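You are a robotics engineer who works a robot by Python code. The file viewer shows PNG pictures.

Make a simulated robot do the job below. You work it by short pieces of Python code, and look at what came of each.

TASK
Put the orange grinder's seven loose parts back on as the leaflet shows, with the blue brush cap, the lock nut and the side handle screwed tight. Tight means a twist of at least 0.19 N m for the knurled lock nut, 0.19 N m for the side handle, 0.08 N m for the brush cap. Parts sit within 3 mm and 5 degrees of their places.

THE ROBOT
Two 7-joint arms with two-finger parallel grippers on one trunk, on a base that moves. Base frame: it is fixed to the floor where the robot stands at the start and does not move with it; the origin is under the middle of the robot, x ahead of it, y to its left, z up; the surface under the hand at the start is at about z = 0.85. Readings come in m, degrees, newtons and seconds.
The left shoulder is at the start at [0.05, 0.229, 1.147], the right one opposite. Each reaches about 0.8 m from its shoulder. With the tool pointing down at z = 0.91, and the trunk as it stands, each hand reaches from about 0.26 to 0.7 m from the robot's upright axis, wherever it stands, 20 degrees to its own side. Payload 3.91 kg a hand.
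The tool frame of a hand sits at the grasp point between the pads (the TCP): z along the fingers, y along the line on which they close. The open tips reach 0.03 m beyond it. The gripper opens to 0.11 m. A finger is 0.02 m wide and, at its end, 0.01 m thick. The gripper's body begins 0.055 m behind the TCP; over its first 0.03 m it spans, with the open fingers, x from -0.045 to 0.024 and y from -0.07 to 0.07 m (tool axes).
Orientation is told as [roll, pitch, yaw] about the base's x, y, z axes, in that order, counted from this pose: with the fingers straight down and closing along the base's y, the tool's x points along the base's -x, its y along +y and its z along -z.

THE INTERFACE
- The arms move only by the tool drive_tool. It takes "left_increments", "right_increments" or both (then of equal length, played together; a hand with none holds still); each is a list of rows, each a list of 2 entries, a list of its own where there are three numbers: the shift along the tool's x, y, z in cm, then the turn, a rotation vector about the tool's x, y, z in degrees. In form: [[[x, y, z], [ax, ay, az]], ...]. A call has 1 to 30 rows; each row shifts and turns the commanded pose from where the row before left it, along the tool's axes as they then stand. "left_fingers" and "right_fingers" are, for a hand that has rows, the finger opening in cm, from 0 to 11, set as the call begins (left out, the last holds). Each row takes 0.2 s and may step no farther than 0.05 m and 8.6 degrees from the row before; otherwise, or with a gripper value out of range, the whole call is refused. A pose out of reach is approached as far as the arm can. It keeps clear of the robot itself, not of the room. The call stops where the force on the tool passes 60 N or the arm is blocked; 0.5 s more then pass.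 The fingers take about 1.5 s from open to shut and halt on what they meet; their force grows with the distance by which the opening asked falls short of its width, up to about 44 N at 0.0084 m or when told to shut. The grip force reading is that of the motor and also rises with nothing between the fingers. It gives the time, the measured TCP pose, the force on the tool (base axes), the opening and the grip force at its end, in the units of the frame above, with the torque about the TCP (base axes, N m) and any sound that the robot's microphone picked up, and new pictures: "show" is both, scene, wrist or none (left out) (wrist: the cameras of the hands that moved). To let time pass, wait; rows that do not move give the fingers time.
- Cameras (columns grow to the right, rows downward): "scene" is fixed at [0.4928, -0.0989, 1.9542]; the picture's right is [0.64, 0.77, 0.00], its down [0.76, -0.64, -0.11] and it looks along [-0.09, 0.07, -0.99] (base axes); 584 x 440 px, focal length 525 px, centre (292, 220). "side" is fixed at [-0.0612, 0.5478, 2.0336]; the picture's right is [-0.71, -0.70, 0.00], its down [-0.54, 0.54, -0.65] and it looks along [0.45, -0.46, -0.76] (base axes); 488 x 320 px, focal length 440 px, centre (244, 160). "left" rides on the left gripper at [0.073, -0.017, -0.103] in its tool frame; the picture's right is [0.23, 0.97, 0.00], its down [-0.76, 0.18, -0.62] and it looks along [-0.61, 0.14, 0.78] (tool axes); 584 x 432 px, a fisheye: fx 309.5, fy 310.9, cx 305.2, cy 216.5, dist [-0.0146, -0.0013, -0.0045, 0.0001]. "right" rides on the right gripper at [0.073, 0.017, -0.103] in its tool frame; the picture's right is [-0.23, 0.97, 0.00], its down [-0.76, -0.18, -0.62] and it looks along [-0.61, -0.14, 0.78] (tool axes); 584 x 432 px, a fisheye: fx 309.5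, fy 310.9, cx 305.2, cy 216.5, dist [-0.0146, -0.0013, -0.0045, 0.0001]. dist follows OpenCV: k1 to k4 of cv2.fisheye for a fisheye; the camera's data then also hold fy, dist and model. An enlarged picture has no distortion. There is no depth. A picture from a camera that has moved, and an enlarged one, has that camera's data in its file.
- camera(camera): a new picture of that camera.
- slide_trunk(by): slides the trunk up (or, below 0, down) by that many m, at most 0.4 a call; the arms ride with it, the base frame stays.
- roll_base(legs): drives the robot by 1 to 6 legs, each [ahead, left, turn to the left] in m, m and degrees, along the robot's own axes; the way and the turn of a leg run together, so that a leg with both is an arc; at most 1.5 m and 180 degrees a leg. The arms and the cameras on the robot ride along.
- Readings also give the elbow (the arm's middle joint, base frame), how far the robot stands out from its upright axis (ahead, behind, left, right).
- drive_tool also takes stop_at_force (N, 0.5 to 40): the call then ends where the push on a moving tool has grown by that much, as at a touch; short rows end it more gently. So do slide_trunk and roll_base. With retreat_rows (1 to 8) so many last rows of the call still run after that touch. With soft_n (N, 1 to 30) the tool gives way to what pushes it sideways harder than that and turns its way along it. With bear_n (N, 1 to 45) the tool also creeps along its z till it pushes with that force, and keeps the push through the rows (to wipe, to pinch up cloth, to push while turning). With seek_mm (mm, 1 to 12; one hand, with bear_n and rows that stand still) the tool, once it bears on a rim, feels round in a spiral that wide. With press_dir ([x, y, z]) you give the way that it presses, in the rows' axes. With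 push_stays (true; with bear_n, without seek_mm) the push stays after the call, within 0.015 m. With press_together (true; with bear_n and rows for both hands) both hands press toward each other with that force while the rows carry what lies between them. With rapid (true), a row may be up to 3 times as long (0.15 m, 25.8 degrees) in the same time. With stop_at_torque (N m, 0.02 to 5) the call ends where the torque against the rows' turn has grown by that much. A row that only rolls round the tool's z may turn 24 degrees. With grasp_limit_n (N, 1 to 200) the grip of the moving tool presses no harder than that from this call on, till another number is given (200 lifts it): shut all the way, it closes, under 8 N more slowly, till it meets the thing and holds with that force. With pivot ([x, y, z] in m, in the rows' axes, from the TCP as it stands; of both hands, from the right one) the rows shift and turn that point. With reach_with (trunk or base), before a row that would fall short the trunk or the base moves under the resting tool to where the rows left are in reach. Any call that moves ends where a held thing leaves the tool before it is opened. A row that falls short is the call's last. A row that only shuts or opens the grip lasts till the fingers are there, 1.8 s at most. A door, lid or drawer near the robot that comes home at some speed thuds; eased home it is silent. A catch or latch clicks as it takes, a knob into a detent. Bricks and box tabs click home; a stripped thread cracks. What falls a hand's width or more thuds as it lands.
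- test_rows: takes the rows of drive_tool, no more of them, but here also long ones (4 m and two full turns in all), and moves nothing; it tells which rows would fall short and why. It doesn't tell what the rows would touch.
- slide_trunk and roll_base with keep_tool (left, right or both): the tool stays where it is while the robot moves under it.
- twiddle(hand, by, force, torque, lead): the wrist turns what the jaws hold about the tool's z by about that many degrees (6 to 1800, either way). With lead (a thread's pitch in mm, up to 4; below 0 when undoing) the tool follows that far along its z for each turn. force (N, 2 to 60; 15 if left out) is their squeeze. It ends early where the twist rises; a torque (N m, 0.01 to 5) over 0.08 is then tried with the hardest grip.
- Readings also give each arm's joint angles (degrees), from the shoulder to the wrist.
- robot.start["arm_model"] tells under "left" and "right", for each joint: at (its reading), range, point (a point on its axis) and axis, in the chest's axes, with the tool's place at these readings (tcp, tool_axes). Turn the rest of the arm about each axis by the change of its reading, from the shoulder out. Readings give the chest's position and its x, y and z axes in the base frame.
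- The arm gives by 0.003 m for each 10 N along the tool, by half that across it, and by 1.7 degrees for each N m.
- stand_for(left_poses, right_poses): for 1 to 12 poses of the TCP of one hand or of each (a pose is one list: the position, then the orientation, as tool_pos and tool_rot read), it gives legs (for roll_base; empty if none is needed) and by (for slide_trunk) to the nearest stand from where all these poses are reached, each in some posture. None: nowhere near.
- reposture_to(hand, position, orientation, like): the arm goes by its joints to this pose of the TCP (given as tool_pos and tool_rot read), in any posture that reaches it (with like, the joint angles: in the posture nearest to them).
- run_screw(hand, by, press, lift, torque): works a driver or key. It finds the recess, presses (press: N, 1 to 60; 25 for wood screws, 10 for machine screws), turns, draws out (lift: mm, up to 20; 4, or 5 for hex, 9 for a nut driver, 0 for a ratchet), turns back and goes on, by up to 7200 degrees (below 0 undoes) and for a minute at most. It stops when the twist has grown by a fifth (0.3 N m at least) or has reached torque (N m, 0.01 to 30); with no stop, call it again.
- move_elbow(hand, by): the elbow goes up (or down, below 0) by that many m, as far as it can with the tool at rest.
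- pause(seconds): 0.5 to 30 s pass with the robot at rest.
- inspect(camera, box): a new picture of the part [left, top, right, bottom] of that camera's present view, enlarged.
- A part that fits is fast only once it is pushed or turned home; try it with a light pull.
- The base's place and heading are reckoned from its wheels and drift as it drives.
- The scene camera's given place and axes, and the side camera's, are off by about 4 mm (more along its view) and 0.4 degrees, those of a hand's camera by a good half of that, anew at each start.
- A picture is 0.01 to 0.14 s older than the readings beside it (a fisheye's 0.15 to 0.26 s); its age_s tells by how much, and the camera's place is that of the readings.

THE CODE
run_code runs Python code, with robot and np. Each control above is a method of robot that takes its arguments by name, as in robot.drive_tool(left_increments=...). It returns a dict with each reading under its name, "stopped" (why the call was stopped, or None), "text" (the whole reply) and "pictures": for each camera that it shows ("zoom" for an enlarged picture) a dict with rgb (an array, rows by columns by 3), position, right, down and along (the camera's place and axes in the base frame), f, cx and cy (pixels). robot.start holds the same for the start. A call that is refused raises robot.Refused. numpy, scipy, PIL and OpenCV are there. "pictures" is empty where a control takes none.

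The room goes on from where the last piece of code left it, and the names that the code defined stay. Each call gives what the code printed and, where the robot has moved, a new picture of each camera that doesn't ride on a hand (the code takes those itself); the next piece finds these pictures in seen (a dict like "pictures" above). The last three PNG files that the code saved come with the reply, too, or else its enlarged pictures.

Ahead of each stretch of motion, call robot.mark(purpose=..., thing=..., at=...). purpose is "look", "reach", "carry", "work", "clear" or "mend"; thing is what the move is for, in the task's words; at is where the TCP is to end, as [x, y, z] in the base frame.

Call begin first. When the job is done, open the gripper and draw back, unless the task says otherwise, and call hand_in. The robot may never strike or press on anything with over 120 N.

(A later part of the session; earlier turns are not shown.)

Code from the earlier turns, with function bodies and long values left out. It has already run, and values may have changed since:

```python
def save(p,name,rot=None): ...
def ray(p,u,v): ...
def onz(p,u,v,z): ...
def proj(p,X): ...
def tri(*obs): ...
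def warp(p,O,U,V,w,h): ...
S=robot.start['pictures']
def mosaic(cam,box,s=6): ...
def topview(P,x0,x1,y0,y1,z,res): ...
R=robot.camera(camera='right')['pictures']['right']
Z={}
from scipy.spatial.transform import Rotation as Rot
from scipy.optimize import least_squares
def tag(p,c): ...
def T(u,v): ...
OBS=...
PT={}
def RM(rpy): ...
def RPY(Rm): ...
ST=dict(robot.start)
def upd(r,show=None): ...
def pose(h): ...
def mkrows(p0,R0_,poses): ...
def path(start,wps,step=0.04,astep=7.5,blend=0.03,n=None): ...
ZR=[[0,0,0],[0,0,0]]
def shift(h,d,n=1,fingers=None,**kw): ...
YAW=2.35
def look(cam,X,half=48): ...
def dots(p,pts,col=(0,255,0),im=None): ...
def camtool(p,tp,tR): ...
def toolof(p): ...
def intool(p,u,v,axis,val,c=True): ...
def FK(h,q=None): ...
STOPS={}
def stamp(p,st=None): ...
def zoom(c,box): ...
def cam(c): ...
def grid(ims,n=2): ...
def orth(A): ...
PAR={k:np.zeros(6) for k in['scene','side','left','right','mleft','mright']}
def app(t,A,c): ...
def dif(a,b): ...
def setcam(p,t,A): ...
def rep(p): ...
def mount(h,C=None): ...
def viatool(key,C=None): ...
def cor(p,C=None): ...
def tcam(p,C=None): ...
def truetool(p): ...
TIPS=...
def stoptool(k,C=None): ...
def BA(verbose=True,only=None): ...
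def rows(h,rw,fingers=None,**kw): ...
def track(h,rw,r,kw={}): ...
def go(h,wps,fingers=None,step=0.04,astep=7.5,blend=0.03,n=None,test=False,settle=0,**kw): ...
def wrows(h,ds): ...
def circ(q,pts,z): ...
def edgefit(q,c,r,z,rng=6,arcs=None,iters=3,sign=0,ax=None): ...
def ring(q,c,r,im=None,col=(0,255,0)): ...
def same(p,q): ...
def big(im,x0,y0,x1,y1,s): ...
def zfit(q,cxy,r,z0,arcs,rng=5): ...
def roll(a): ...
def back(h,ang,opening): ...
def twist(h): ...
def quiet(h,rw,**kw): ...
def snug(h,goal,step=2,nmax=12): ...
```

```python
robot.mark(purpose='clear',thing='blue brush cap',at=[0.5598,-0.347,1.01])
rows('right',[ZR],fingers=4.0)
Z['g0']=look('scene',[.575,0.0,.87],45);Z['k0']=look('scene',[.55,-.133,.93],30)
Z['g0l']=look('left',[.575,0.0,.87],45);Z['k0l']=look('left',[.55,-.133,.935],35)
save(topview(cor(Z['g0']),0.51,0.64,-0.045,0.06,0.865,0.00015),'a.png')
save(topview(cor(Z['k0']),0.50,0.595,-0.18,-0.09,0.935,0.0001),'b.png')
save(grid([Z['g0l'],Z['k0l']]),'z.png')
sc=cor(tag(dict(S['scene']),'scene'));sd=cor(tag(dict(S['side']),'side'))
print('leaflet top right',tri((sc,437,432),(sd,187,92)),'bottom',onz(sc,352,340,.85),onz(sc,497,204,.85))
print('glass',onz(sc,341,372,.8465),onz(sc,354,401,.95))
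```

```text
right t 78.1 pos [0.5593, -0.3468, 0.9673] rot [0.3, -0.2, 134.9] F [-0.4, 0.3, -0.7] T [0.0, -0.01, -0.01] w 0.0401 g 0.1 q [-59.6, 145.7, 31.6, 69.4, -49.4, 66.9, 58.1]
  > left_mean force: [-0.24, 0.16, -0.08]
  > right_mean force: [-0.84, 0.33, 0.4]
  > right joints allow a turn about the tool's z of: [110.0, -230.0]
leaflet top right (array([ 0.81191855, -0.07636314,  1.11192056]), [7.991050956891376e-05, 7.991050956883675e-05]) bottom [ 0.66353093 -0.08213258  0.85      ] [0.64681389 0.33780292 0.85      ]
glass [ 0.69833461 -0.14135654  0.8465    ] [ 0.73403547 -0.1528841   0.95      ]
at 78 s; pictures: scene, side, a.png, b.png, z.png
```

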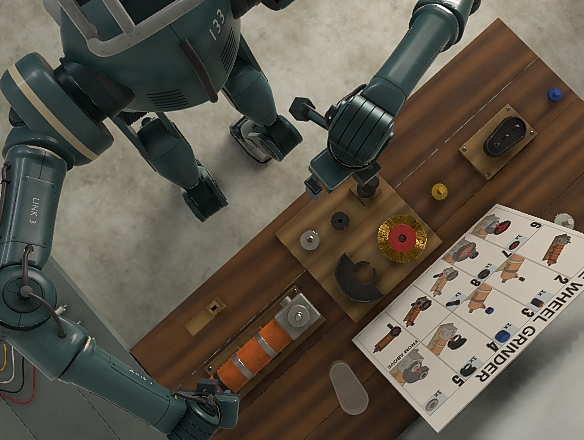

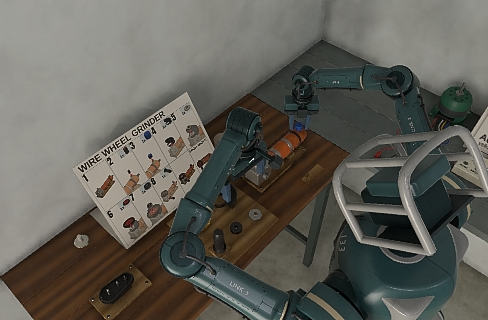

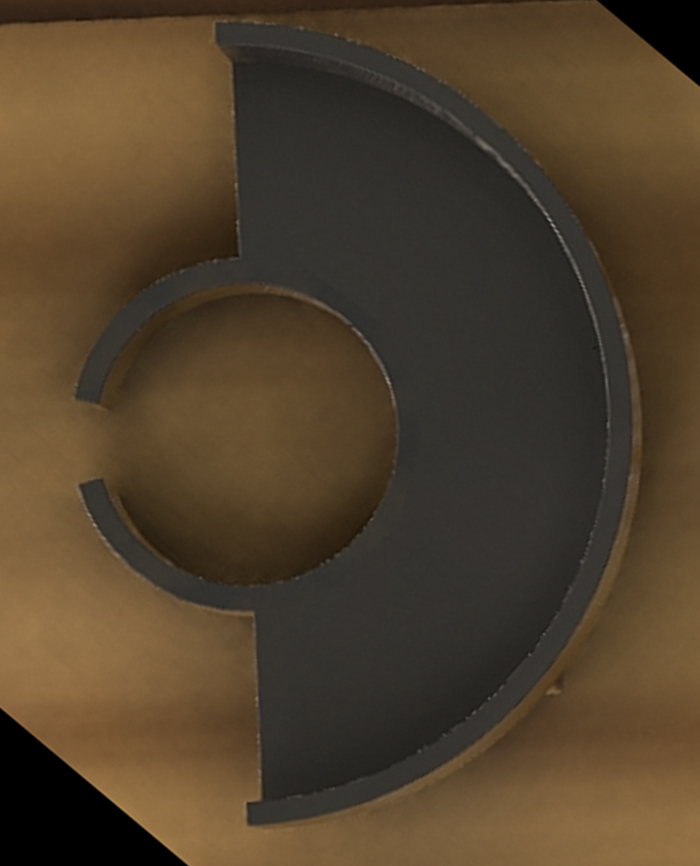

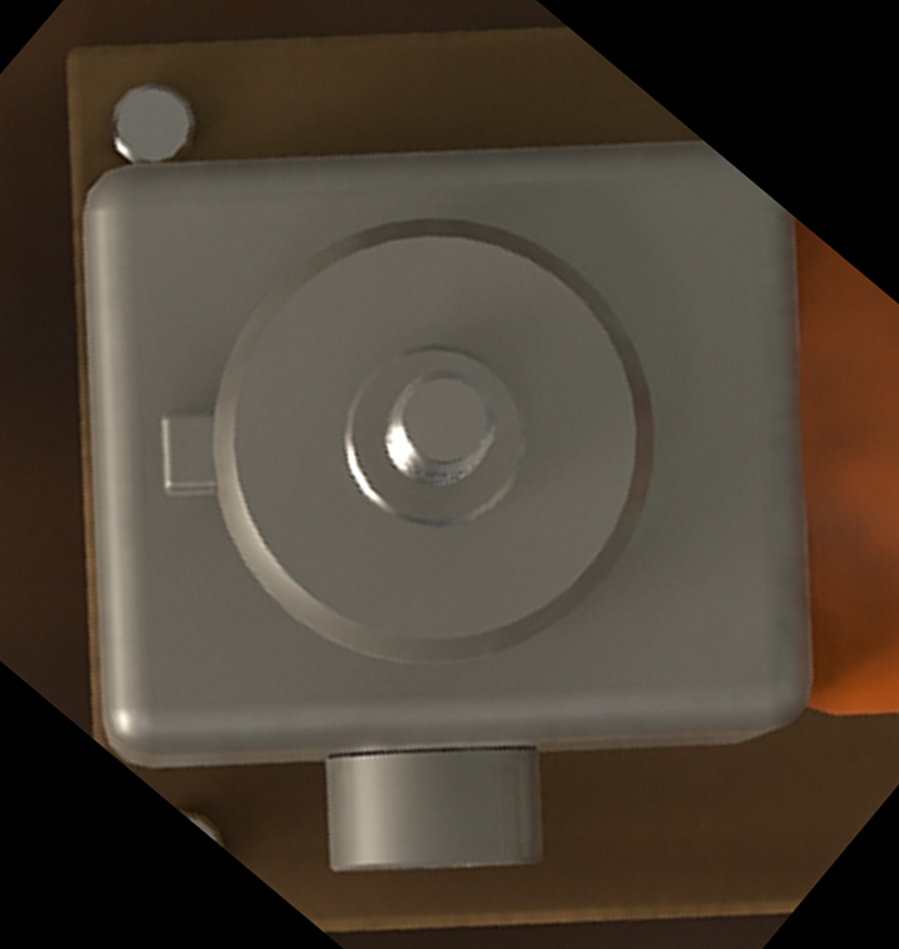

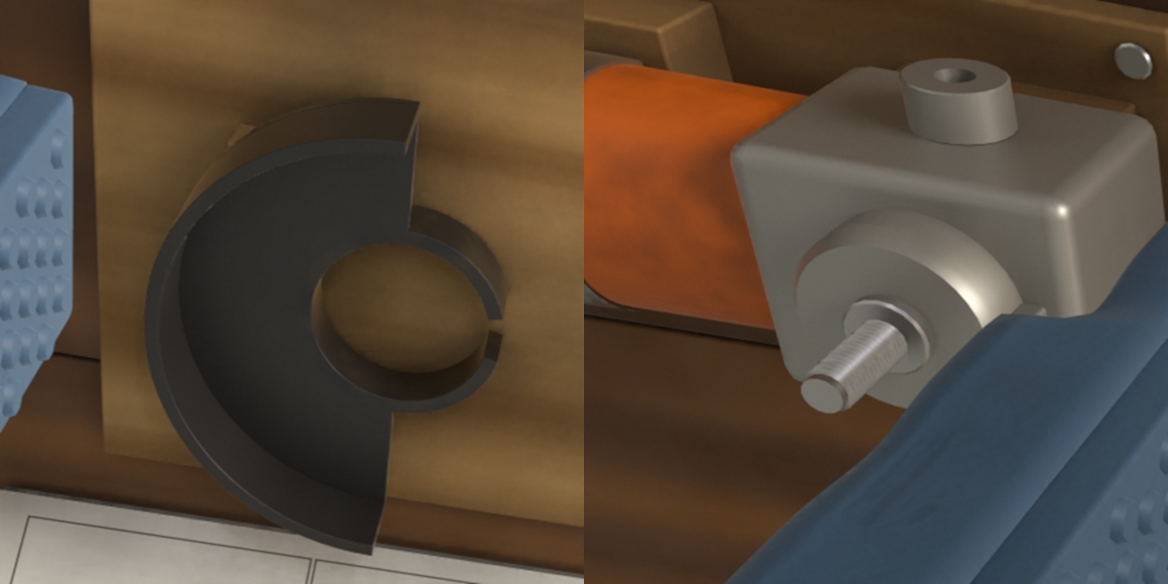

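```python
def TV(p,x1,y1,z,res):
    def f(u,v):
        q=proj(cor(p),[x1-v*res,y1-u*res,z]);return (p,q[0],q[1])
    return f
Ta=TV(Z['g0'],.64,.06,.865,.00015);Tb=TV(Z['k0'],.595,-.09,.935,.0001)
for k in('tmpbrNL','tmpbrNR','guardN','guardF'): OBS.pop(k)
OBS['gwN']=[Ta(247,826),(Z['g0l'],407,141),(Z['R4'],182,242)]
OBS['gwF']=[Ta(215,22),(Z['g0l'],373,555)]
OBS['gpN']=[Ta(254,611),(Z['g0l'],409,232)]
OBS['gpF']=[Ta(239,258),(Z['g0l'],392,412)]
OBS['ggF']=[Ta(75,399),(Z['g0l'],500,360)]
OBS['spindle']+=[Tb(447,419),(Z['k0l'],237,396)]
OBS['boltNL'].append((Z['k0l'],548,62))
OBS['boss']=[(Z['s_t'],672/2,496/2),(Z['k0l'],371,75),(Z['h1c'],271,446)]
BA(False,only=['gwN','gwF','gpN','gpF','ggF','spindle','boss','flange','nut','wheel','handle','boardNR'])
def two(pa,pb,c,r,z,arcsb=None,rng=4,arcsa=None):
    a=edgefit(cor(pa),c,r,z,rng=rng,arcs=arcsa);zz=zfit(cor(pb),a[0],a[1],z,arcsb or [(0,360)])[1]
    a=edgefit(cor(pa),a[0],a[1],zz,rng=3,arcs=arcsa);return a[0].round(4),round(a[1],4)
print('ring',edgefit(cor(Z['g0']),[.5748,.023],.0225,PT['gpN'][2],rng=3,arcs=[(120,420)])[:3])
print('wall',edgefit(cor(Z['g0']),[.5748,.023],.059,PT['gwN'][2],rng=3,arcs=[(190,355)])[:3])
print('collar',two(Z['k0'],Z['k0l'],[.551,-.1335],.020,.935,[(150,300)],rng=2))
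print('shoulder',two(Z['k0'],Z['k0l'],[.551,-.1335],.0087,.938,[(0,270)],rng=2))
for a,b in(('gwN','gwF'),('gpN','gpF')): d=PT[b]-PT[a];print(np.degrees(np.arctan2(d[1],d[0])),np.linalg.norm(d),(PT[a]+PT[b])/2)
q=cor(Z['k0l']);im=None
for r_,z_ in[(.022,.9235),(.020,.9365),(.009,.9385)]: im=ring(q,[.551,-.1335,z_],r_,im)
save(im,'z.png')
for yw in(182.35,):
  go('right',[([0.5598,-0.347,1.02],[0,0,135]),([0.577,-0.1,1.05],[0,0,yw]),([0.577,-0.0345,.90],[0,0,yw]),([0.577,-0.0345,1.03],[0,0,yw]),([0.553,-0.191,1.03],[0,0,yw]),([0.553,-0.191,.97],[0,0,yw])],test=True)
```

```text
flange [ 0.4507 -0.0175  0.8681] sd [0.5 0.4 1.4] [0.1, 0.36, 0.17, 0.43]
nut [0.4601 0.058  0.8661] sd [0.6 0.5 1.5] [0.35, 0.11, 0.27, 0.1]
wheel [0.5699 0.1298 0.8785] sd [0.8 0.6 1.6] [0.15, 0.18, 0.55]
boardNR [ 0.3931 -0.0645  0.8513] sd [0.5 0.5 1.3] [0.27, 0.75, 0.53, 0.36]
spindle [ 0.5506 -0.1335  0.97  ] sd [0.5 0.4 1.3] [0.4, 0.19, 0.15, 0.11]
boss [ 0.5082 -0.1345  0.8962] sd [0.7 0.7 1.4] [0.34, 0.14, 0.32]
handle [0.4443 0.1428 0.9553] sd [0.7 0.6 1.6] [0.61, 0.15]
gwN [0.5156 0.0203 0.8881] sd [0.6 0.5 1.5] [0.26, 0.22, 1.27]
gwF [0.6334 0.0251 0.8882] sd [0.8 0.5 1.7] [0.1, 0.08]
gpN [0.548  0.0217 0.8681] sd [0.7 0.5 1.8] [0.18, 0.12]
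gpF [0.6007 0.0237 0.8683] sd [0.8 0.5 1.7] [0.11, 0.08]
ggF [0.5799 0.0489 0.8659] sd [0.8 0.5 1.8] [0.24, 0.17]
ring (array([0.57462785, 0.02263232, 0.86813546]), np.float64(0.022615023572482258), 0.17834195887216941)
wall (array([0.5744266 , 0.02280208, 0.88813513]), np.float64(0.0589962370212564), 0.06578022246472165)
collar (array([ 0.5508, -0.1334,  0.9395]), np.float64(0.02))
shoulder (array([ 0.5505, -0.1336,  0.9426]), np.float64(0.0086))
2.3727981354290644 0.11795356093421154 [0.57450927 0.0226947  0.88817656]
2.128108582211515 0.052731330408692025 [0.57436889 0.02268233 0.86823562]
21 right hand would fall short: row 5, 6, 7, 8, 9, 10, 11, 12 (row 5: joint 1, 2 at its end (1 is at the shoulder); short by 0.023 m and 4.0 degrees; another posture of the arm reaches the last pose; with reach_with the robot looks for a place from which the rows are in reach)
at 78 s; pictures: scene, side, z.png
```

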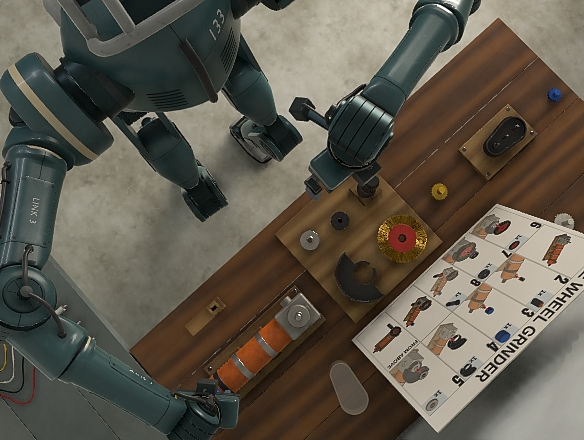

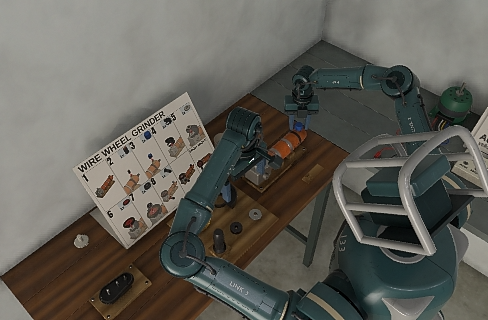

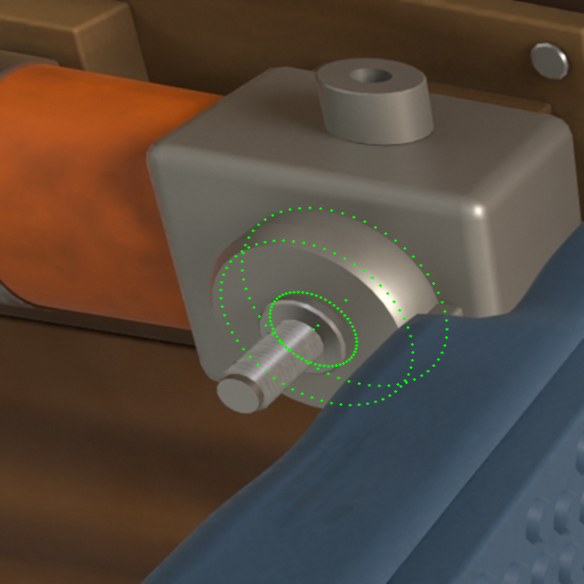

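```python
import warnings;warnings.filterwarnings('ignore')
def FKc(h,q):
    m=robot.start['arm_model'][h];Rm=np.eye(3);t=np.zeros(3)
    for i in range(7):
        a=np.array(m['axis'][i]);a=a/np.linalg.norm(a);p=np.array(m['point'][i])
        if i==3: el=Rm@p+t
        Ri=Rot.from_rotvec(a*np.radians(q[i]-m['at'][i])).as_matrix();t=t+Rm@(p-Ri@p);Rm=Rm@Ri
    return Rm@np.array(m['tcp'])+t,orth(Rm@np.array(m['tool_axes']).T),el
def IK(h,p,Rm,q0,chest):
    rg=np.array(robot.start['arm_model'][h]['range']);mid=rg.mean(1);hw=(rg[:,1]-rg[:,0])/2
    def f(q):
        a,B,_=FKc(h,q);return np.r_[(a+chest-p)*1000,np.degrees(Rot.from_matrix(B.T@Rm).as_rotvec())*3,(q-q0)*.01,((q-mid)/hw)**5*1.0]
    s=least_squares(f,np.clip(q0,rg[:,0]+1,rg[:,1]-1),bounds=(rg[:,0],rg[:,1]));return s.x,np.linalg.norm(s.fun[:6]),FKc(h,s.x)[2]+chest
def HR(r_): return RM([0,-90,YAW])@Rot.from_euler('z',r_,degrees=True).as_matrix()
seq=[('guard',[.5769,-.0347,.905],RM([0,0,YAW])),('guard up',[.553,-.191,1.035],RM([0,0,YAW])),('guard on',[.553,-.191,.976],RM([0,0,YAW])),('flange',[.45,-.0175,.89],RM([0,0,YAW])),('fl on',[.551,-.1335,.975],RM([0,0,-88])),('wheel',[.57,.13,.90],RM([0,0,-88])),('wh on',[.551,-.122,1.02],RM([0,0,-88])),('nut',[.46,.058,.89],RM([0,0,-40])),('handle',[.444,.143,.955],RM([0,0,0])),('h mid',[.42,0,1.02],RM([0,-45,0])),('h pre',[.385,-.14,.896],HR(0)),('h in',[.416,-.138,.896],HR(0))]
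for base in([0,-.13],[0,-.17]):
    q=np.array(ST['left_joint angles']);print(base)
    for n_,p,Rm in seq:
        q,e,el=IK('left',np.array(p),Rm,q,np.array([*base,1.147]));print('  ',n_,q.round(0),round(e,1),el.round(2))
P12=[list(map(float,p))+list(map(float,RPY(Rm))) for n_,p,Rm in seq[:3]+seq[4:7]+seq[8:9]]+[[.385,-.14,.896]+list(map(float,RPY(HR(r_)))) for r_ in(0,90,180,-90)]
print(robot.stand_for(left_poses=P12)['text'])
for dy in(.13,.17):print(robot.stand_for(left_poses=[[p[0],p[1]+dy]+p[2:] for p in P12])['text'])
for pos,yw in[([.46,-.43,1.15],135),([.50,-.43,1.15],160),([.45,-.43,1.15],90),([.42,-.43,1.15],110)]:
    t,A=mount('right');Rm=RM([0,0,yw]);q=setcam(R,np.array(pos)+Rm@t,Rm@A);print(pos,yw,q['position'].round(3),proj(q,[PT['spindle'],PT['boss']]).round())
print([onz(sc,u,v,z_).round(3) for u,v,z_ in[(0,198,.845),(131,350,.845),(187,205,.15),(200,222,.15)]])
```

```text
[0, -0.13]
   guard [  88.   16.  -97.   61.  -88.   82. -132.] 0.0 [0.35 0.16 1.13]
   guard up [ 101.  -10.  -96.   41.  -77.   93. -127.] 0.0 [0.35 0.03 1.2 ]
   guard on [  96.   -9.  -98.   44.  -80.   88. -126.] 0.0 [0.35 0.03 1.17]
   flange [  91.   32. -103.  100.  -92.   77. -109.] 0.0 [0.32 0.25 1.15]
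   fl on [ 109.    9. -114.   87.  -90.   65. -172.] 84.6 [0.35 0.13 1.24]
   wheel [ 116.   31. -147.  101. -112.   40. -172.] 102.9 [0.3  0.25 1.25]
   wh on [ 108.   12. -106.   88.  -90.   74. -172.] 90.4 [0.34 0.15 1.24]
   nut [  94.   42. -108.  101.  -90.   75. -162.] 0.0 [0.29 0.29 1.16]
   handle [ 101.   58. -104.  107.  -86.   84. -132.] 0.0 [0.23 0.35 1.18]
   h mid [ 103.   43. -101.  138. -130.   86.  -81.] 0.0 [0.28 0.3  1.2 ]
   h pre [  96.  -23. -146.  113. -152.  115.  -21.] 15.5 [ 0.33 -0.03  1.16]
   h in [  94.  -22. -147.  108. -155.  115.  -23.] 1.7 [ 0.33 -0.03  1.15]
[0, -0.17]
   guard [  88.   21.  -97.   64.  -88.   82. -135.] 0.0 [0.35 0.15 1.13]
   guard up [ 102.   -1.  -97.   51.  -76.   92. -126.] 0.0 [0.35 0.03 1.21]
   guard on [  97.   -0. -100.   54.  -78.   86. -124.] 0.0 [0.36 0.04 1.18]
   flange [  91.   38. -104.  103.  -92.   77. -113.] 0.0 [0.3  0.24 1.15]
   fl on [ 113.   13. -120.   93.  -90.   61. -172.] 86.7 [0.34 0.11 1.25]
   wheel [ 116.   37. -147.  102. -117.   42. -172.] 110.9 [0.29 0.23 1.24]
   wh on [ 112.   17. -111.   93.  -90.   71. -172.] 93.5 [0.33 0.13 1.25]
   nut [  96.   48. -110.  102.  -89.   74. -167.] 0.0 [0.27 0.28 1.16]
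   handle [ 101.   63. -104.  105.  -86.   84. -139.] 0.0 [0.21 0.33 1.17]
   h mid [ 100.   54.  -99.  141. -132.   84.  -89.] 0.0 [0.25 0.3  1.18]
   h pre [  99.  -21. -147.  118. -148.  115.  -16.] 20.4 [ 0.33 -0.06  1.17]
   h in [  95.  -13. -147.  114. -161.  115.  -24.] 10.8 [ 0.35 -0.02  1.15]
legs: [[-0.075, 0.0, 0.0], [0.0, 0.0, -60.0]]
by: 0.0
legs: [[0.15, -0.225, 0.0]]
by: 0.0
legs: [[0.15, -0.225, 0.0]]
by: 0.0
[0.46, -0.43, 1.15] 135 [ 0.501 -0.497  1.257] [[142. 245.]
 [182. 224.]]
[0.5, -0.43, 1.15] 160 [ 0.566 -0.473  1.257] [[ 98. 198.]
 [140. 188.]]
[0.45, -0.43, 1.15] 90 [ 0.432 -0.506  1.257] [[284. 298.]
 [310. 259.]]
[0.42, -0.43, 1.15] 110 [ 0.429 -0.508  1.257] [[196. 282.]
 [231. 251.]]
[array([-0.043, -0.463,  0.845]), array([ 0.387, -0.445,  0.845]), array([ 0.057, -0.21 ,  0.15 ]), array([ 0.132, -0.213,  0.15 ])]
at 78 s; pictures: scene, side
```

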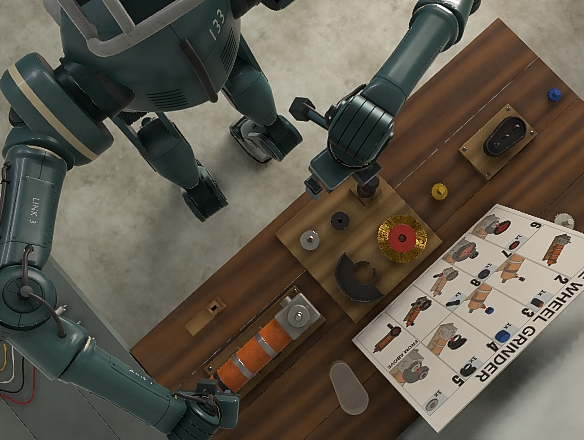

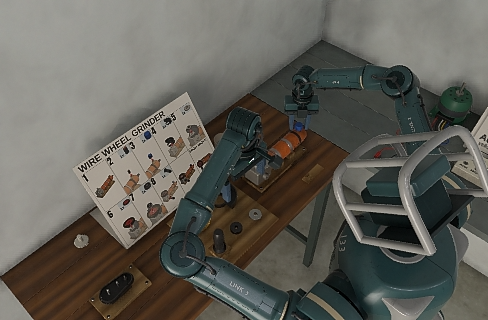

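```python
robot.mark(purpose='clear',thing='blue brush cap',at=[0.47,-0.31,1.14])
wp=[([0.5598,-0.347,1.04],[0,0,135]),([0.47,-0.31,1.14],[0,0,152])]
go('right',wp,test=True)
go('right',wp)
Z['capdone']=look('side',PT['holder'],20);Z['capdone2']=look('left',PT['holder'],20)
robot.mark(purpose='reach',thing='guard',at=[0.5769,-0.0347,0.905])
r=upd(robot.roll_base(legs=[[0,-0.13,0]]),'both');print(ST['robot x, y, heading'],ST['chest position'])
CMD={h:pose(h) for h in('left','right')}
save(grid([cam('left'),cam('right'),Z['capdone'],Z['capdone2']]),'w.png')
```

```text
7 every row is in reach
right t 80.0 pos [0.4707, -0.3109, 1.1388] rot [0.3, 0.1, 151.9] F [0.2, 0.9, 0.5] T [-0.03, -0.01, 0.0] w 0.0401 g 0.1 q [-35.4, 136.4, 41.6, 88.1, -53.9, 87.9, 55.2]
  > right joints allow a turn about the tool's z of: [120.0, -230.0]
left t 81.6 pos [0.4092, -0.0568, 1.1734] rot [0.1, -0.1, 0.1] F [0.9, -0.4, -0.1] T [0.04, 0.05, -0.01] w 0.1102 g 0.1 q [112.3, 24.5, -78.5, 93.2, -67.5, 108.6, -105.4]
right t 81.6 pos [0.4725, -0.4408, 1.1393] rot [0.1, 0.0, 152.0] F [0.2, 0.4, -0.3] T [0.02, -0.03, 0.02] w 0.0401 g 0.0 q [-35.4, 136.5, 41.7, 87.9, -53.8, 88.0, 55.2]
[-0.0005, -0.1289, 0.1] [0.0012, -0.1287, 1.1481]
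at 82 s; pictures: scene, side, w.png
```

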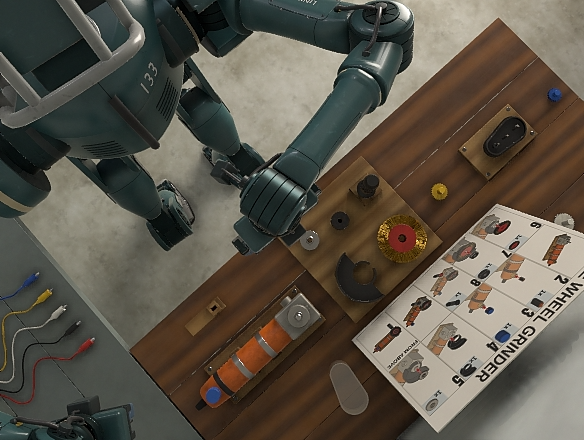

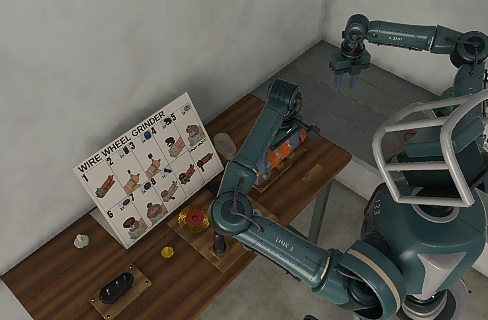

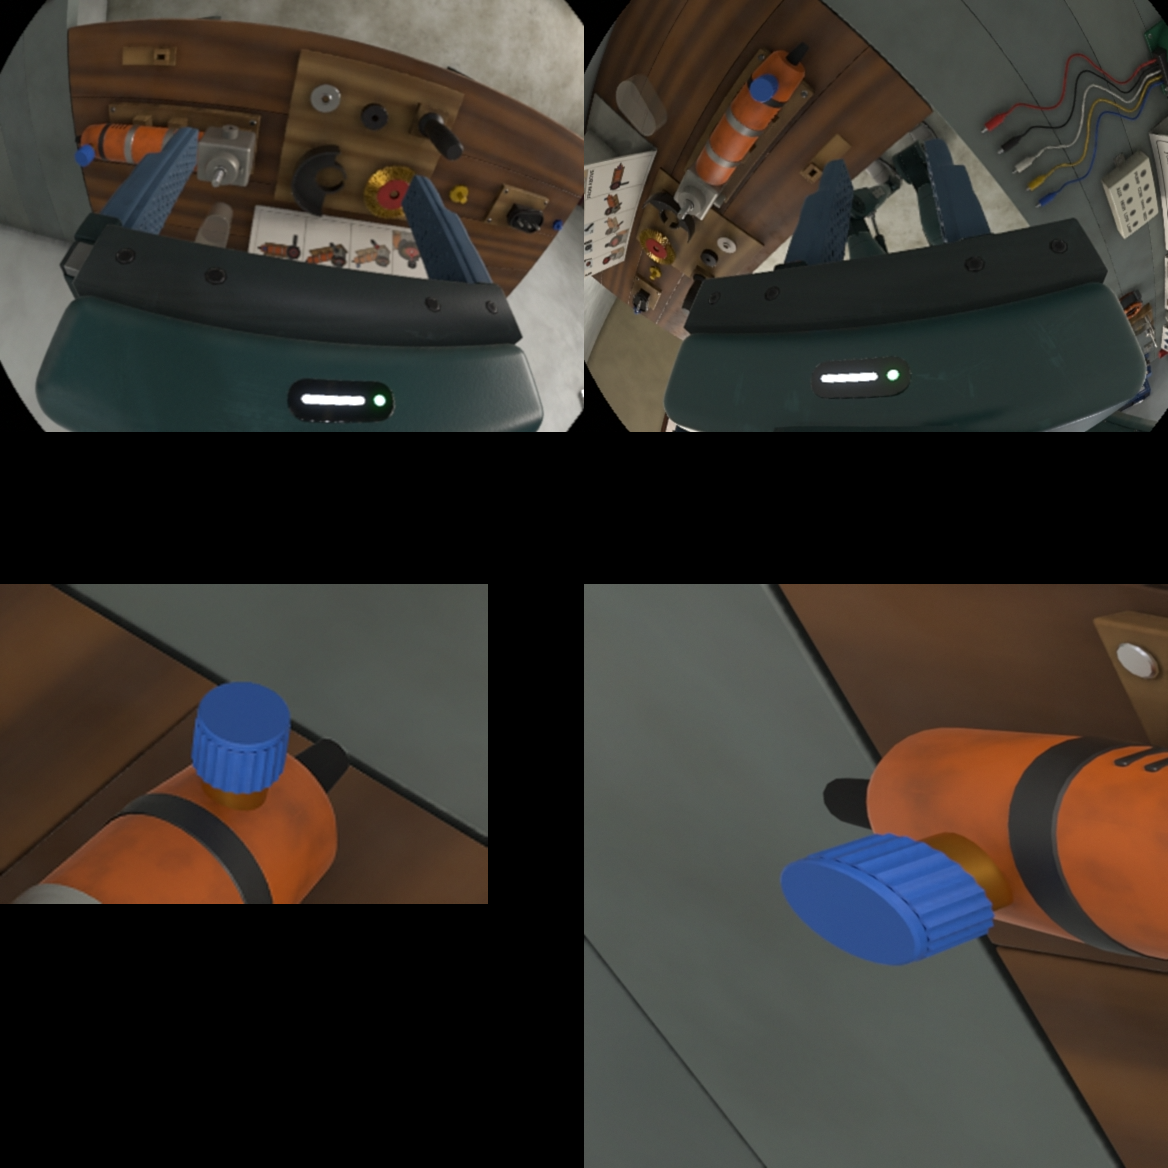

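```python
Z['n1']=look('left',PT['spindle']+[-.02,0,-.03],45);Z['n2']=look('left',(PT['flange']+PT['nut'])/2,55);Z['n3']=look('left',PT['gpN']+[.02,-.02,0],45);Z['n4']=look('left',(PT['boltNR']+PT['sbNR'])/2,45)
Z['n5']=look('right',PT['spindle']+[-.05,0.05,-.05],45);Z['n6']=look('right',PT['boltNR']+[-.03,0.02,0],50)
allp=[PT[k] for k in('spindle','boss','flange','nut','gpN','gpF','gwN','gwF','boltNR','boltNL','sbNR','sbNL','boardNR')]
save(grid([dots(Z['n%d'%i],allp) for i in range(1,7)],3),'z.png')
```

```text
at 82 s; pictures: z.png
```

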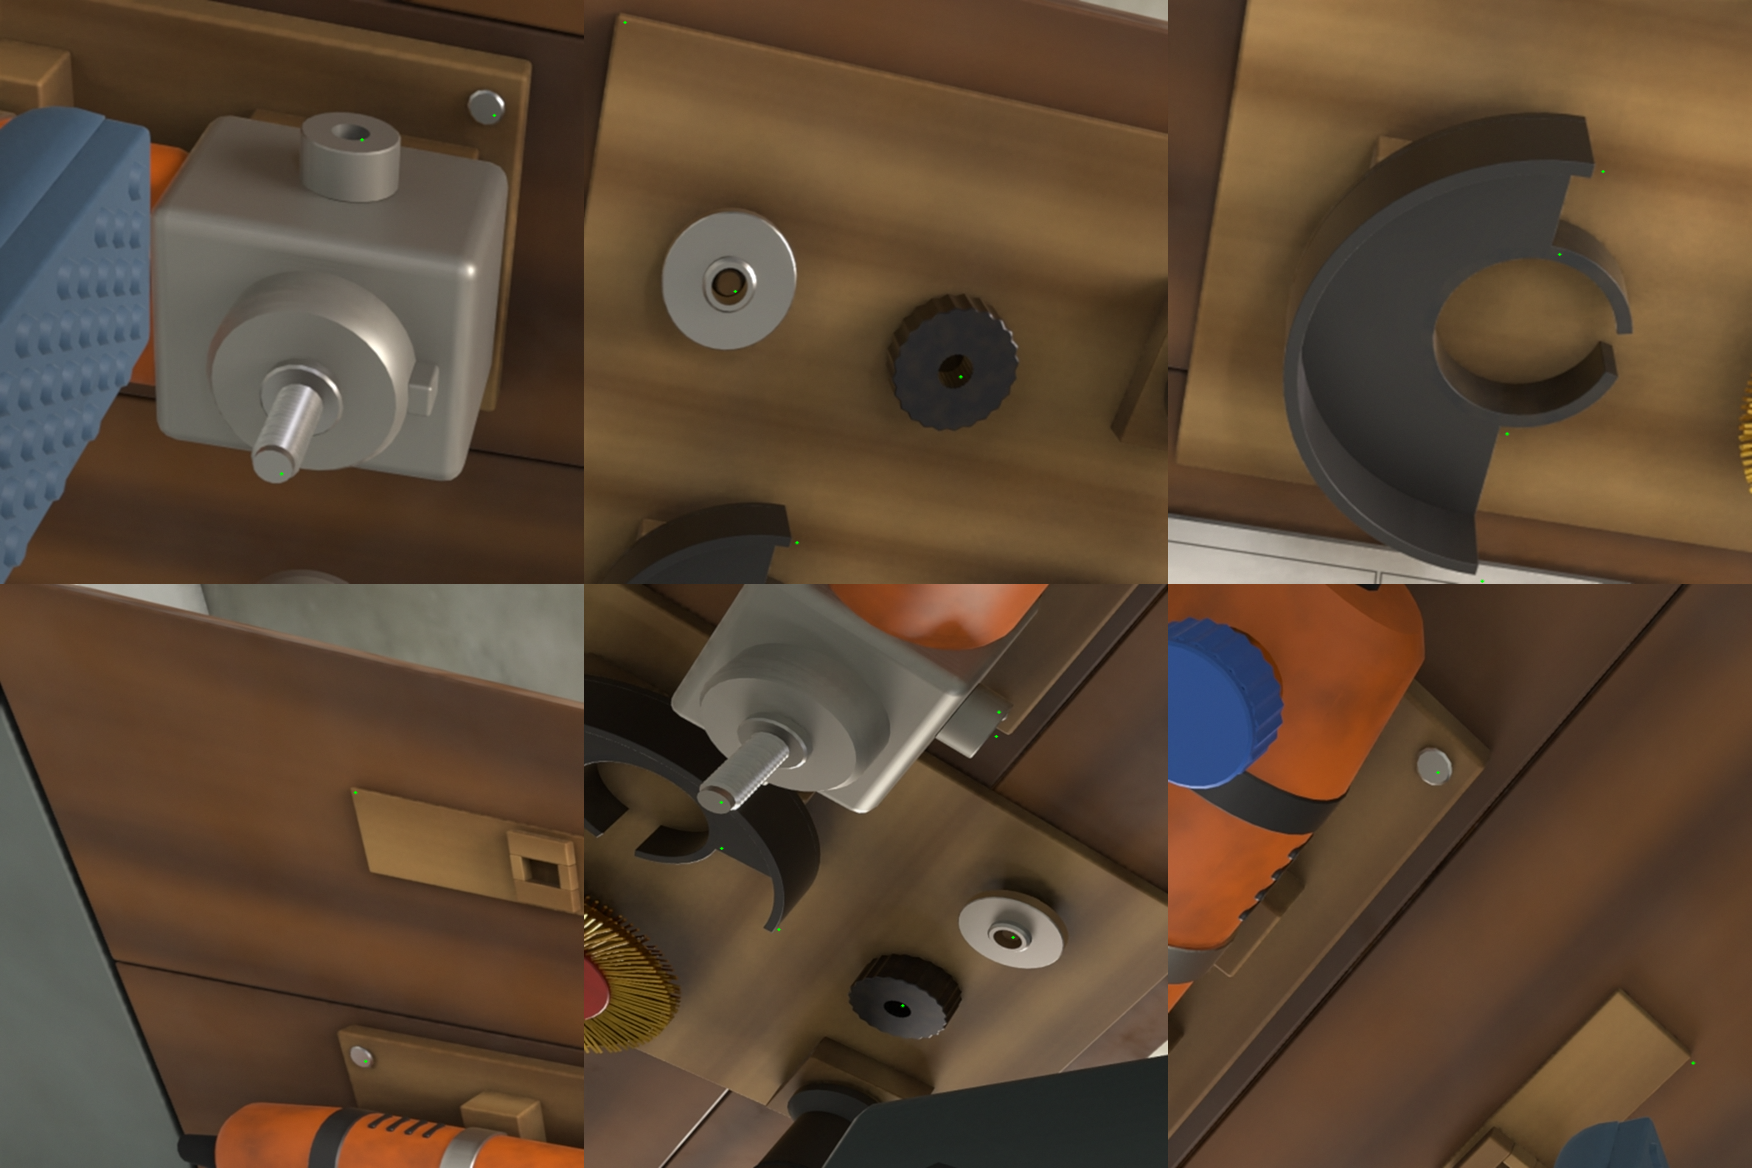

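```python
EPT=[81.0]
def epoch(key): return sum(key[1]>t for t in EPT)
PAR['ep1']=np.zeros(6);PAR['ep2']=np.zeros(6);PAR['ep0']=np.zeros(6)
CEN=np.array([0,-.13,0])
def o2w(t,A,e,C=None):
    c=(C or PAR).get('ep%d'%e,np.zeros(6));Rz=Rot.from_rotvec([0,0,c[5]]).as_matrix();return Rz@(t-CEN)+CEN+[c[0],c[1],0],Rz@A
def w2o(t,A=None):
    c=PAR['ep%d'%len(EPT)];Rz=Rot.from_rotvec([0,0,c[5]]).as_matrix();p=Rz.T@(np.array(t,float)-CEN-[c[0],c[1],0])+CEN
    return p if A is None else (p,Rz.T@(RM(A) if np.shape(A)==(3,) else A))
def viatool(key,C=None):
    s=STOPS[key];t,A=mount(key[0],C);return o2w(s['tp']+s['tR']@t,s['tR']@A,epoch(key),C)
def BA(verbose=True,only=None):
    names=[n for n in OBS if len(OBS[n])>1]
    stops=sorted({p['stop'] for n in names for p,u,v in OBS[n] if 'stop' in p})
    for s in stops: PAR.setdefault(s,np.zeros(6))
    keys=['scene','side','left','right','mleft','mright','tip','ep1','ep2']+stops;K=6*len(keys)
    x0=np.concatenate([PAR[k] for k in keys]+[tri(*[(cor(p),u,v) for p,u,v in OBS[n]])[0] for n in names])
    grp={}
    for j,n in enumerate(names):
        for p,u,v in OBS[n]: grp.setdefault(id(p),[p,[],[]]);grp[id(p)][1].append(j);grp[id(p)][2].append((u,v))
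    def res(x,detail=False):
        C={c:x[6*i:6*i+6] for i,c in enumerate(keys)};r=[C['tip']/[.001,.001,.003,1,1,1],C['ep1']/.006,C['ep2']/.008];d={n:[] for n in names};XX=x[K:].reshape(-1,3)
        for c in keys[:6]:
            s=1 if c in('scene','side') else .7
            r+=[C[c][:3]/(np.array([.0025,.0025,.005])*s),C[c][3:]/(np.radians(.28)*s)]
        cp={}
        for k in stops:
            sg=np.r_[[.0007]*3,[np.radians(.12)]*3];cp[k]=app(*viatool(k,C),C[k])
            e=dif(app(*o2w(STOPS[k]['cp'],orth(STOPS[k]['cR']),epoch(k),C),C[k[0]]),cp[k]);r+=[C[k]/sg,e/sg/1.3];d[k]=e
        def err(p,X,uv):
            k=p.get('stop',p['cam'])
            if k not in cp: cp[k]=app(*rep(p),C[k])
            q=setcam(p,*cp[k]);dist=((X-q['position'])@q['along'])[:,None]
            e=(proj(q,X)-uv)*dist/q['f'];return (e/np.hypot((1.0 if q['f']>600 else .5)*dist/q['f'],0.00015)).ravel(),np.linalg.norm(e,axis=1)*1000
        for p,js,uv in grp.values():
            e,m=err(p,XX[js],np.array(uv));r.append(e)
            if detail:
                for j,mm in zip(js,m): d[names[j]].append(round(float(mm),2))
        d['tips']=[];tc={}
        for p,k,sx,sy,u,v in TIPS:
            if k not in tc: tc[k]=stoptool(k,C)
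            t,Rm=tc[k];c=C['tip'];e,m=err(p,(t+Rm@np.array([sx*(.0095+c[0]),sy*(STOPS[k]['w']/2+.0005+c[1]),.03+c[2]]))[None],np.array([[u,v]]));r.append(e);d['tips'].append(round(float(m[0]),2))
        return d if detail else np.concatenate(r)
    s=least_squares(res,x0,x_scale=0.001,max_nfev=5,loss='soft_l1',f_scale=2)
    sd=np.sqrt(np.diag(np.linalg.inv(s.jac.T@s.jac)));d=res(s.x,True)
    for i,c in enumerate(keys):
        PAR[c]=s.x[6*i:6*i+6]
        if verbose: print(c,(PAR[c][:3]*1000).round(1),np.degrees(PAR[c][3:]).round(2))
    if verbose: print('cost',s.cost)
    for j,n in enumerate(names):
        PT[n]=s.x[K+3*j:K+3+3*j]
        if only is None or n in only: print(n,PT[n].round(4),'sd',(sd[K+3*j:K+3+3*j]*1000).round(1),d[n])
for n_,k,u,v in[('spindle','n1',273,465.5),('boss','n1',351,132),('boltNL','n1',486,108),('flange','n2',145.5,285.5),('nut','n2',371.5,371),('boardNR','n2',36,16),('gwN','n3',426,162),('gwF','n3',308,574),('gpN','n3',384,246),('gpF','n3',331,427),('sbNR','n4',352,204),('boltNR','n4',361,473),
 ('spindle','n5',129,215),('flange','n5',423.5,355),('nut','n5',313.5,425),('gwN','n5',188.5,348),('boltNR','n6',266,182),('sbNR','n6',522,473)]: OBS[n_].append((Z[k],u,v))
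BA(only=['spindle','boss','flange','nut','wheel','gwN','gwF','gpN','gpF','handle','boardNR'])
GC=(PT['gwN']+PT['gwF'])/2;d=PT['gwF']-PT['gwN'];print(GC,np.degrees(np.arctan2(d[1],d[0])),w2o(GC))
```

```text
scene [-0.8 -0.3  2.7] [ 0.13 -0.02 -0.02]
side [ 1.1 -1.1 -1.7] [-0.09 -0.17 -0.06]
left [-0.3 -1.2  1. ] [-0.06  0.01  0.  ]
right [-0.5  0.7 -6.4] [-0.01  0.18 -0.08]
mleft [-0.9 -1.5  0.8] [ 0.01 -0.04  0.01]
mright [-0.2 -0.1 -4.8] [-0.08  0.34 -0.1 ]
tip [0.1 0.3 2.6] [-0.  0. -0.]
ep1 [-0.4  0.2 -0. ] [ 0.    0.   -0.01]
ep2 [-0. -0. -0.] [-0.  0.  0.]
('left', 0.0) [ 0.2 -0.   0.1] [-0.03  0.04  0.01]
('left', 78.1) [0.1 0.3 0.6] [-0.06  0.01  0.02]
('left', 81.6) [0.4 1.1 0.4] [-0.03  0.01 -0.  ]
('right', 0.0) [-0.4 -0.2 -0.5] [-0.02  0.09  0.01]
('right', 2.8) [-0.3 -0.1 -0.1] [ 0.02 -0.   -0.06]
('right', 5.4) [-0.6  0.4 -0. ] [-0.06 -0.05 -0.01]
('right', 10.5) [ 0.1 -0.6 -0.2] [ 0.09 -0.02 -0.01]
('right', 81.6) [1.  0.1 0.9] [0.01 0.05 0.01]
cost 135.83541126314512
flange [ 0.4506 -0.0177  0.8688] sd [0.5 0.5 1.5] [0.32, 0.06, 0.33, 0.57, 0.91, 1.13]
nut [0.4599 0.0576 0.8668] sd [0.6 0.5 1.5] [0.64, 0.5, 0.1, 0.29, 0.89, 1.55]
wheel [0.57   0.1298 0.8783] sd [0.8 0.7 1.7] [0.06, 0.27, 0.53]
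boardNR [ 0.3931 -0.0646  0.8512] sd [0.5 0.5 1.4] [0.24, 0.69, 0.52, 0.51, 0.43]
spindle [ 0.5508 -0.1338  0.9696] sd [0.5 0.4 1.3] [0.45, 0.18, 0.27, 0.84, 0.98, 0.11]
boss [ 0.5082 -0.135   0.8961] sd [0.5 0.5 1.4] [0.31, 1.18, 0.38, 0.36]
handle [0.4444 0.1427 0.9553] sd [0.7 0.6 1.7] [0.55, 0.24]
gwN [0.5151 0.0197 0.889 ] sd [0.6 0.5 1.5] [1.14, 1.41, 0.42, 0.62, 1.21]
gwF [0.6341 0.0251 0.8866] sd [0.8 0.6 1.7] [0.4, 0.26, 0.54]
gpN [0.5487 0.0216 0.8657] sd [0.8 0.5 1.8] [0.57, 0.32, 0.58]
gpF [0.6016 0.0235 0.8663] sd [0.9 0.6 1.8] [0.63, 0.21, 0.81]
[0.57462046 0.02240245 0.88779381] 2.5542481533164523 [0.574971   0.02230367 0.88779381]
at 82 s; pictures: none, as the robot has not moved
```

```python
_ls=least_squares
import scipy.optimize as so
def least_squares(f,x0,**kw):
    if kw.get('max_nfev')==5: kw['max_nfev']=12;kw['loss']='linear';kw['ftol']=1e-4
    return so.least_squares(f,x0,**kw)
BA(only=['spindle','boss','flange','nut','wheel','gwN','gwF','gpN','gpF','handle','boardNR','boltNR','boltNL','sbNR'])
GC=(PT['gwN']+PT['gwF'])/2;d=PT['gwF']-PT['gwN'];print(GC,np.degrees(np.arctan2(d[1],d[0])),w2o(GC))
```

```text
scene [-1.   0.3  3.1] [ 0.19 -0.   -0.03]
side [ 1.6 -1.1 -0.6] [-0.09 -0.19 -0.01]
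left [-0.3 -1.3  0.5] [-0.08  0.03 -0.03]
right [-0.2  0.7 -6.3] [ 0.07  0.28 -0.06]
mleft [-0.9 -1.5  0.6] [-0.01 -0.03  0.  ]
mright [-0.4  0.2 -5.1] [-0.01  0.39 -0.07]
tip [0.1 0.3 2.5] [ 0. -0.  0.]
ep1 [-0.9  2.3 -0. ] [-0.   -0.   -0.08]
ep2 [ 0. -0. -0.] [ 0. -0. -0.]
('left', 0.0) [ 0.3 -0.   0.1] [-0.03  0.04  0.04]
('left', 78.1) [0.2 0.5 0.6] [-0.06  0.02  0.02]
('left', 81.6) [0.2 1.1 0.2] [-0.08  0.02 -0.05]
('right', 0.0) [-0.1 -0.3 -0.3] [-0.05  0.07  0.01]
('right', 2.8) [ 0.  -0.2 -0.1] [ 0.03  0.02 -0.04]
('right', 5.4) [-0.1  0.2  0. ] [-0.07 -0.03 -0.01]
('right', 10.5) [ 0.6 -0.9  0. ] [ 0.08 -0.03 -0.05]
('right', 81.6) [-0.5  0.6  0.5] [0.08 0.09 0.07]
cost 67.82746711651218
boltNR [ 0.5203 -0.3407  0.8609] sd [0.5 0.4 1.3] [0.35, 0.48, 0.21, 0.12, 0.08, 0.08, 0.07]
boltNL [ 0.5105 -0.1088  0.8611] sd [0.5 0.4 1.3] [0.06, 0.25, 0.41, 0.24, 0.23, 0.11]
flange [ 0.4506 -0.0172  0.8688] sd [0.5 0.4 1.3] [0.19, 0.36, 0.17, 0.5, 0.06, 0.11]
nut [0.4599 0.0581 0.8669] sd [0.6 0.5 1.4] [0.37, 0.24, 0.23, 0.09, 0.06, 0.31]
wheel [0.5696 0.1299 0.8792] sd [0.8 0.6 1.5] [0.14, 0.17, 0.54]
boardNR [ 0.3931 -0.064   0.8516] sd [0.5 0.4 1.3] [0.49, 0.57, 0.57, 0.29, 0.39]
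spindle [ 0.5506 -0.1333  0.97  ] sd [0.5 0.4 1.2] [0.45, 0.23, 0.2, 0.14, 0.25, 0.07]
boss [ 0.5081 -0.1345  0.8963] sd [0.5 0.4 1.3] [0.07, 0.34, 0.34, 0.16]
handle [0.4442 0.1428 0.956 ] sd [0.7 0.6 1.6] [0.68, 0.17]
sbNR [ 0.42   -0.3285  0.8502] sd [0.5 0.5 1.3] [0.25, 0.42, 0.33, 0.1, 0.42, 0.08]
gwN [0.5152 0.0203 0.8887] sd [0.6 0.5 1.3] [0.21, 1.4, 0.17, 0.21, 0.26]
gwF [0.6331 0.0254 0.8887] sd [0.8 0.5 1.5] [0.16, 0.03, 0.11]
gpN [0.5478 0.0219 0.8684] sd [0.7 0.5 1.6] [0.14, 0.12, 0.06]
gpF [0.6005 0.0238 0.8687] sd [0.7 0.5 1.6] [0.21, 0.12, 0.2]
[0.57416156 0.02286135 0.88871982] 2.4545916338842297 [0.57484025 0.02136105 0.88871982]
at 82 s; pictures: none, as the robot has not moved
```

```python
TZ=0.0325
def gow(h,wps,**kw): return go(h,[w2o(p,r_) for p,r_ in wps],**kw)
def wpose(h): return o2w(*CMD[h],len(EPT))
EX=np.array([np.cos(np.radians(YAW)),np.sin(np.radians(YAW)),0]);EY=np.array([-EX[1],EX[0],0]);EZ=np.array([0,0,1.])
def xy(p,z): return np.array([p[0],p[1],z])
g=GC-0.0571*EY
robot.mark(purpose='reach',thing='guard',at=list(map(float,w2o(xy(g,.904)))))
wp=[(xy(g,.98),[0,0,YAW]),(xy(g,.904),[0,0,YAW])]
gow('left',wp,test=True)
gow('left',wp,fingers=2.2,settle=1,blend=.04)
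Z['g1']=look('left',GC-0.025*EY-[0,0,.01],105);Z['g1r']=look('right',g,30)
save(grid([dots(Z['g1'],[PT[k] for k in('gwN','gwF','gpN','gpF')]),Z['g1r']]),'z.png')
```

```text
10 every row is in reach
left t 84.2 pos [0.5787, -0.0349, 0.904] rot [-0.1, 0.2, 2.4] F [0.9, -1.1, 0.2] T [0.02, 0.0, -0.02] w 0.0217 g 0.1 q [88.9, 14.6, -99.3, 59.4, -85.9, 81.3, -133.1]
  > left joints allow a turn about the tool's z of: [30.0, -300.0]
at 84 s; pictures: scene, side, z.png
```

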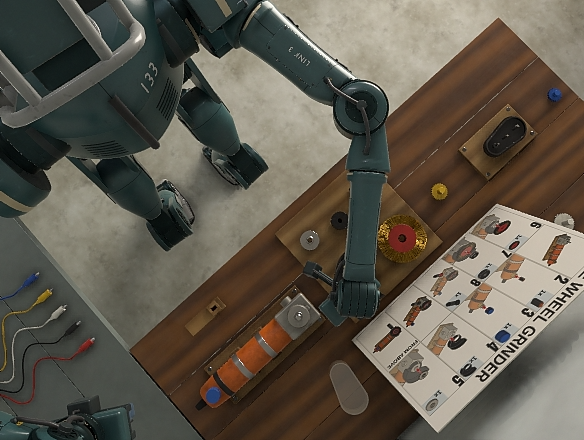

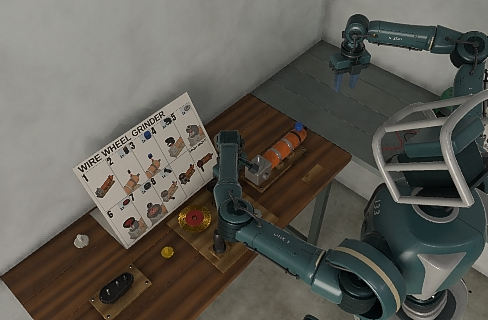

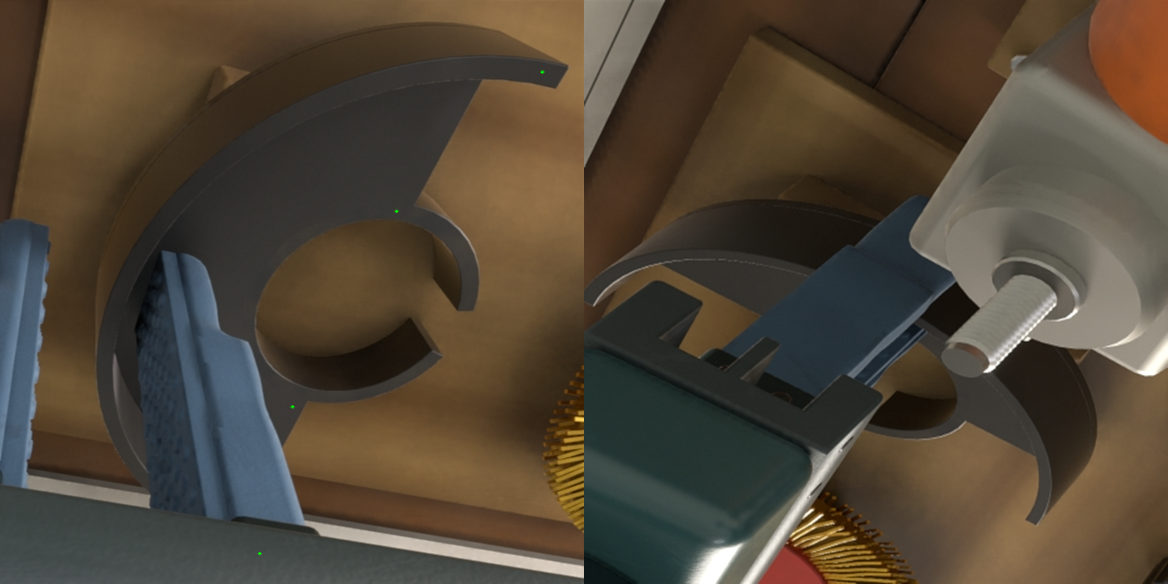

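```python
k=Z['g1']['stop']
for n_,u,v in[('gwN',568,66),('gpN',415,206),('gpF',306,402),('ggF',442,355)]: OBS[n_].append((Z['g1'],u,v))
TIPS+=[(Z['g1'],k,1,-1,48,227),(Z['g1'],k,1,1,162,250)]
q=tcam(Z['g1']);print([onz(q,u,v,TZ).round(4) for u,v in[(48,227),(162,250)]])
BA(only=['spindle','gwN','gwF','gpN','gpF'])
tp,tR=stoptool(k);GC=(PT['gwN']+PT['gwF'])/2;print(tp,RPY(tR),wpose('left')[0],tR.T@(GC-tp))
q=tcam(Z['g1']);zz=tp[2]-.8686
print([onz(q,u,v,zz).round(4) for u,v in[(415,206),(306,402)]],onz(q,568,66,zz-.02))
print([onz(q,u,v,TZ).round(4) for u,v in[(48,227),(162,250)]])
```

```text
[array([ 0.0095, -0.0121,  0.0325]), array([0.0098, 0.0119, 0.0325])]
scene [-1.   0.7  2.8] [ 0.21 -0.01 -0.09]
side [ 2.1 -1.5 -0.6] [-0.12 -0.21 -0.04]
left [-0.5 -1.5  0.5] [-0.02  0.07 -0.05]
right [-0.3  0.7 -6.2] [ 0.05  0.31 -0.09]
mleft [-1.1 -1.5  0.6] [-0.01  0.03 -0.  ]
mright [-0.4  0.1 -5.1] [-0.02  0.43 -0.09]
tip [0.1 0.4 2.6] [ 0. -0. -0.]
ep1 [-0.2  1.4  0. ] [-0.   -0.   -0.12]
ep2 [ 0.  0. -0.] [-0. -0. -0.]
('left', 0.0) [0.4 0.  0. ] [-0.01  0.03  0.03]
('left', 78.1) [0.2 0.5 0.5] [-0.04  0.01  0.01]
('left', 81.6) [ 0.8  1.1 -0.1] [-0.03  0.11 -0.05]
('left', 84.2) [-1.3  0.1  0.4] [-0.1  -0.08 -0.03]
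('right', 0.0) [-0.2 -0.2 -0.4] [-0.04  0.07  0.02]
('right', 2.8) [ 0.  -0.3 -0.1] [ 0.04  0.02 -0.03]
('right', 5.4) [-0.1  0.2  0.1] [-0.06 -0.03 -0.02]
('right', 10.5) [ 0.6 -0.8  0.1] [ 0.07 -0.03 -0.04]
('right', 81.6) [-0.7  0.9  0.7] [ 0.03  0.08 -0.  ]
cost 77.78443246069875
spindle [ 0.5506 -0.1332  0.9699] sd [0.5 0.4 1.2] [0.48, 0.24, 0.19, 0.09, 0.33, 0.04]
gwN [0.515  0.0205 0.889 ] sd [0.5 0.4 1.3] [0.12, 1.35, 0.14, 0.24, 0.37, 0.15]
gwF [0.6329 0.0256 0.8888] sd [0.7 0.5 1.4] [0.12, 0.01, 0.09]
gpN [0.5474 0.022  0.8688] sd [0.6 0.5 1.4] [0.15, 0.16, 0.08, 0.08]
gpF [0.6004 0.024  0.8685] sd [0.7 0.5 1.4] [0.27, 0.05, 0.24, 0.2]
[ 0.57955119 -0.03604717  0.90388273] [-0.15365315  0.08373515  2.25708961] [ 0.5776189  -0.03530722  0.904     ] [0.00326289 0.05930847 0.01481946]
[array([0.0297, 0.0596, 0.0353]), array([-0.0231,  0.0592,  0.0353])] [0.06213423 0.05956079 0.01528273]
[array([ 0.0095, -0.0121,  0.0325]), array([0.0099, 0.0119, 0.0325])]
at 84 s; pictures: none, as the robot has not moved
```

```python
rows('left',[[[.33,.22,0],[0,0,-.05]]]+[ZR]*4,fingers=0,grasp_limit_n=40)
if ST['left_grip_force']<25: rows('left',[ZR]*2)
Z['g2']=look('left',GC-0.025*EY-[0,0,.01],105)
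SP=np.array([0.5506,-0.1333,0.970])
g2=SP-0.0571*EY
print(wpose('left')[0],g2)
save(Z['g2'],'z.png')
```

```text
left t 85.3 pos [0.5769, -0.0338, 0.9036] rot [0.0, 0.2, 2.4] F [-0.7, -0.1, -1.2] T [-0.01, -0.05, 0.03] w 0.0037 g 44.1 q [89.1, 15.5, -99.3, 61.1, -86.1, 81.2, -132.3]
  > left_mean force: [0.26, -0.04, 0.34]
  > right_mean force: [-0.21, 0.2, 0.04]
  > left joints allow a turn about the tool's z of: [40.0, -300.0]
[ 0.57489995 -0.0333351   0.90390144] [ 0.55294131 -0.19035198  0.97      ]
at 85 s; pictures: scene, side, z.png
```

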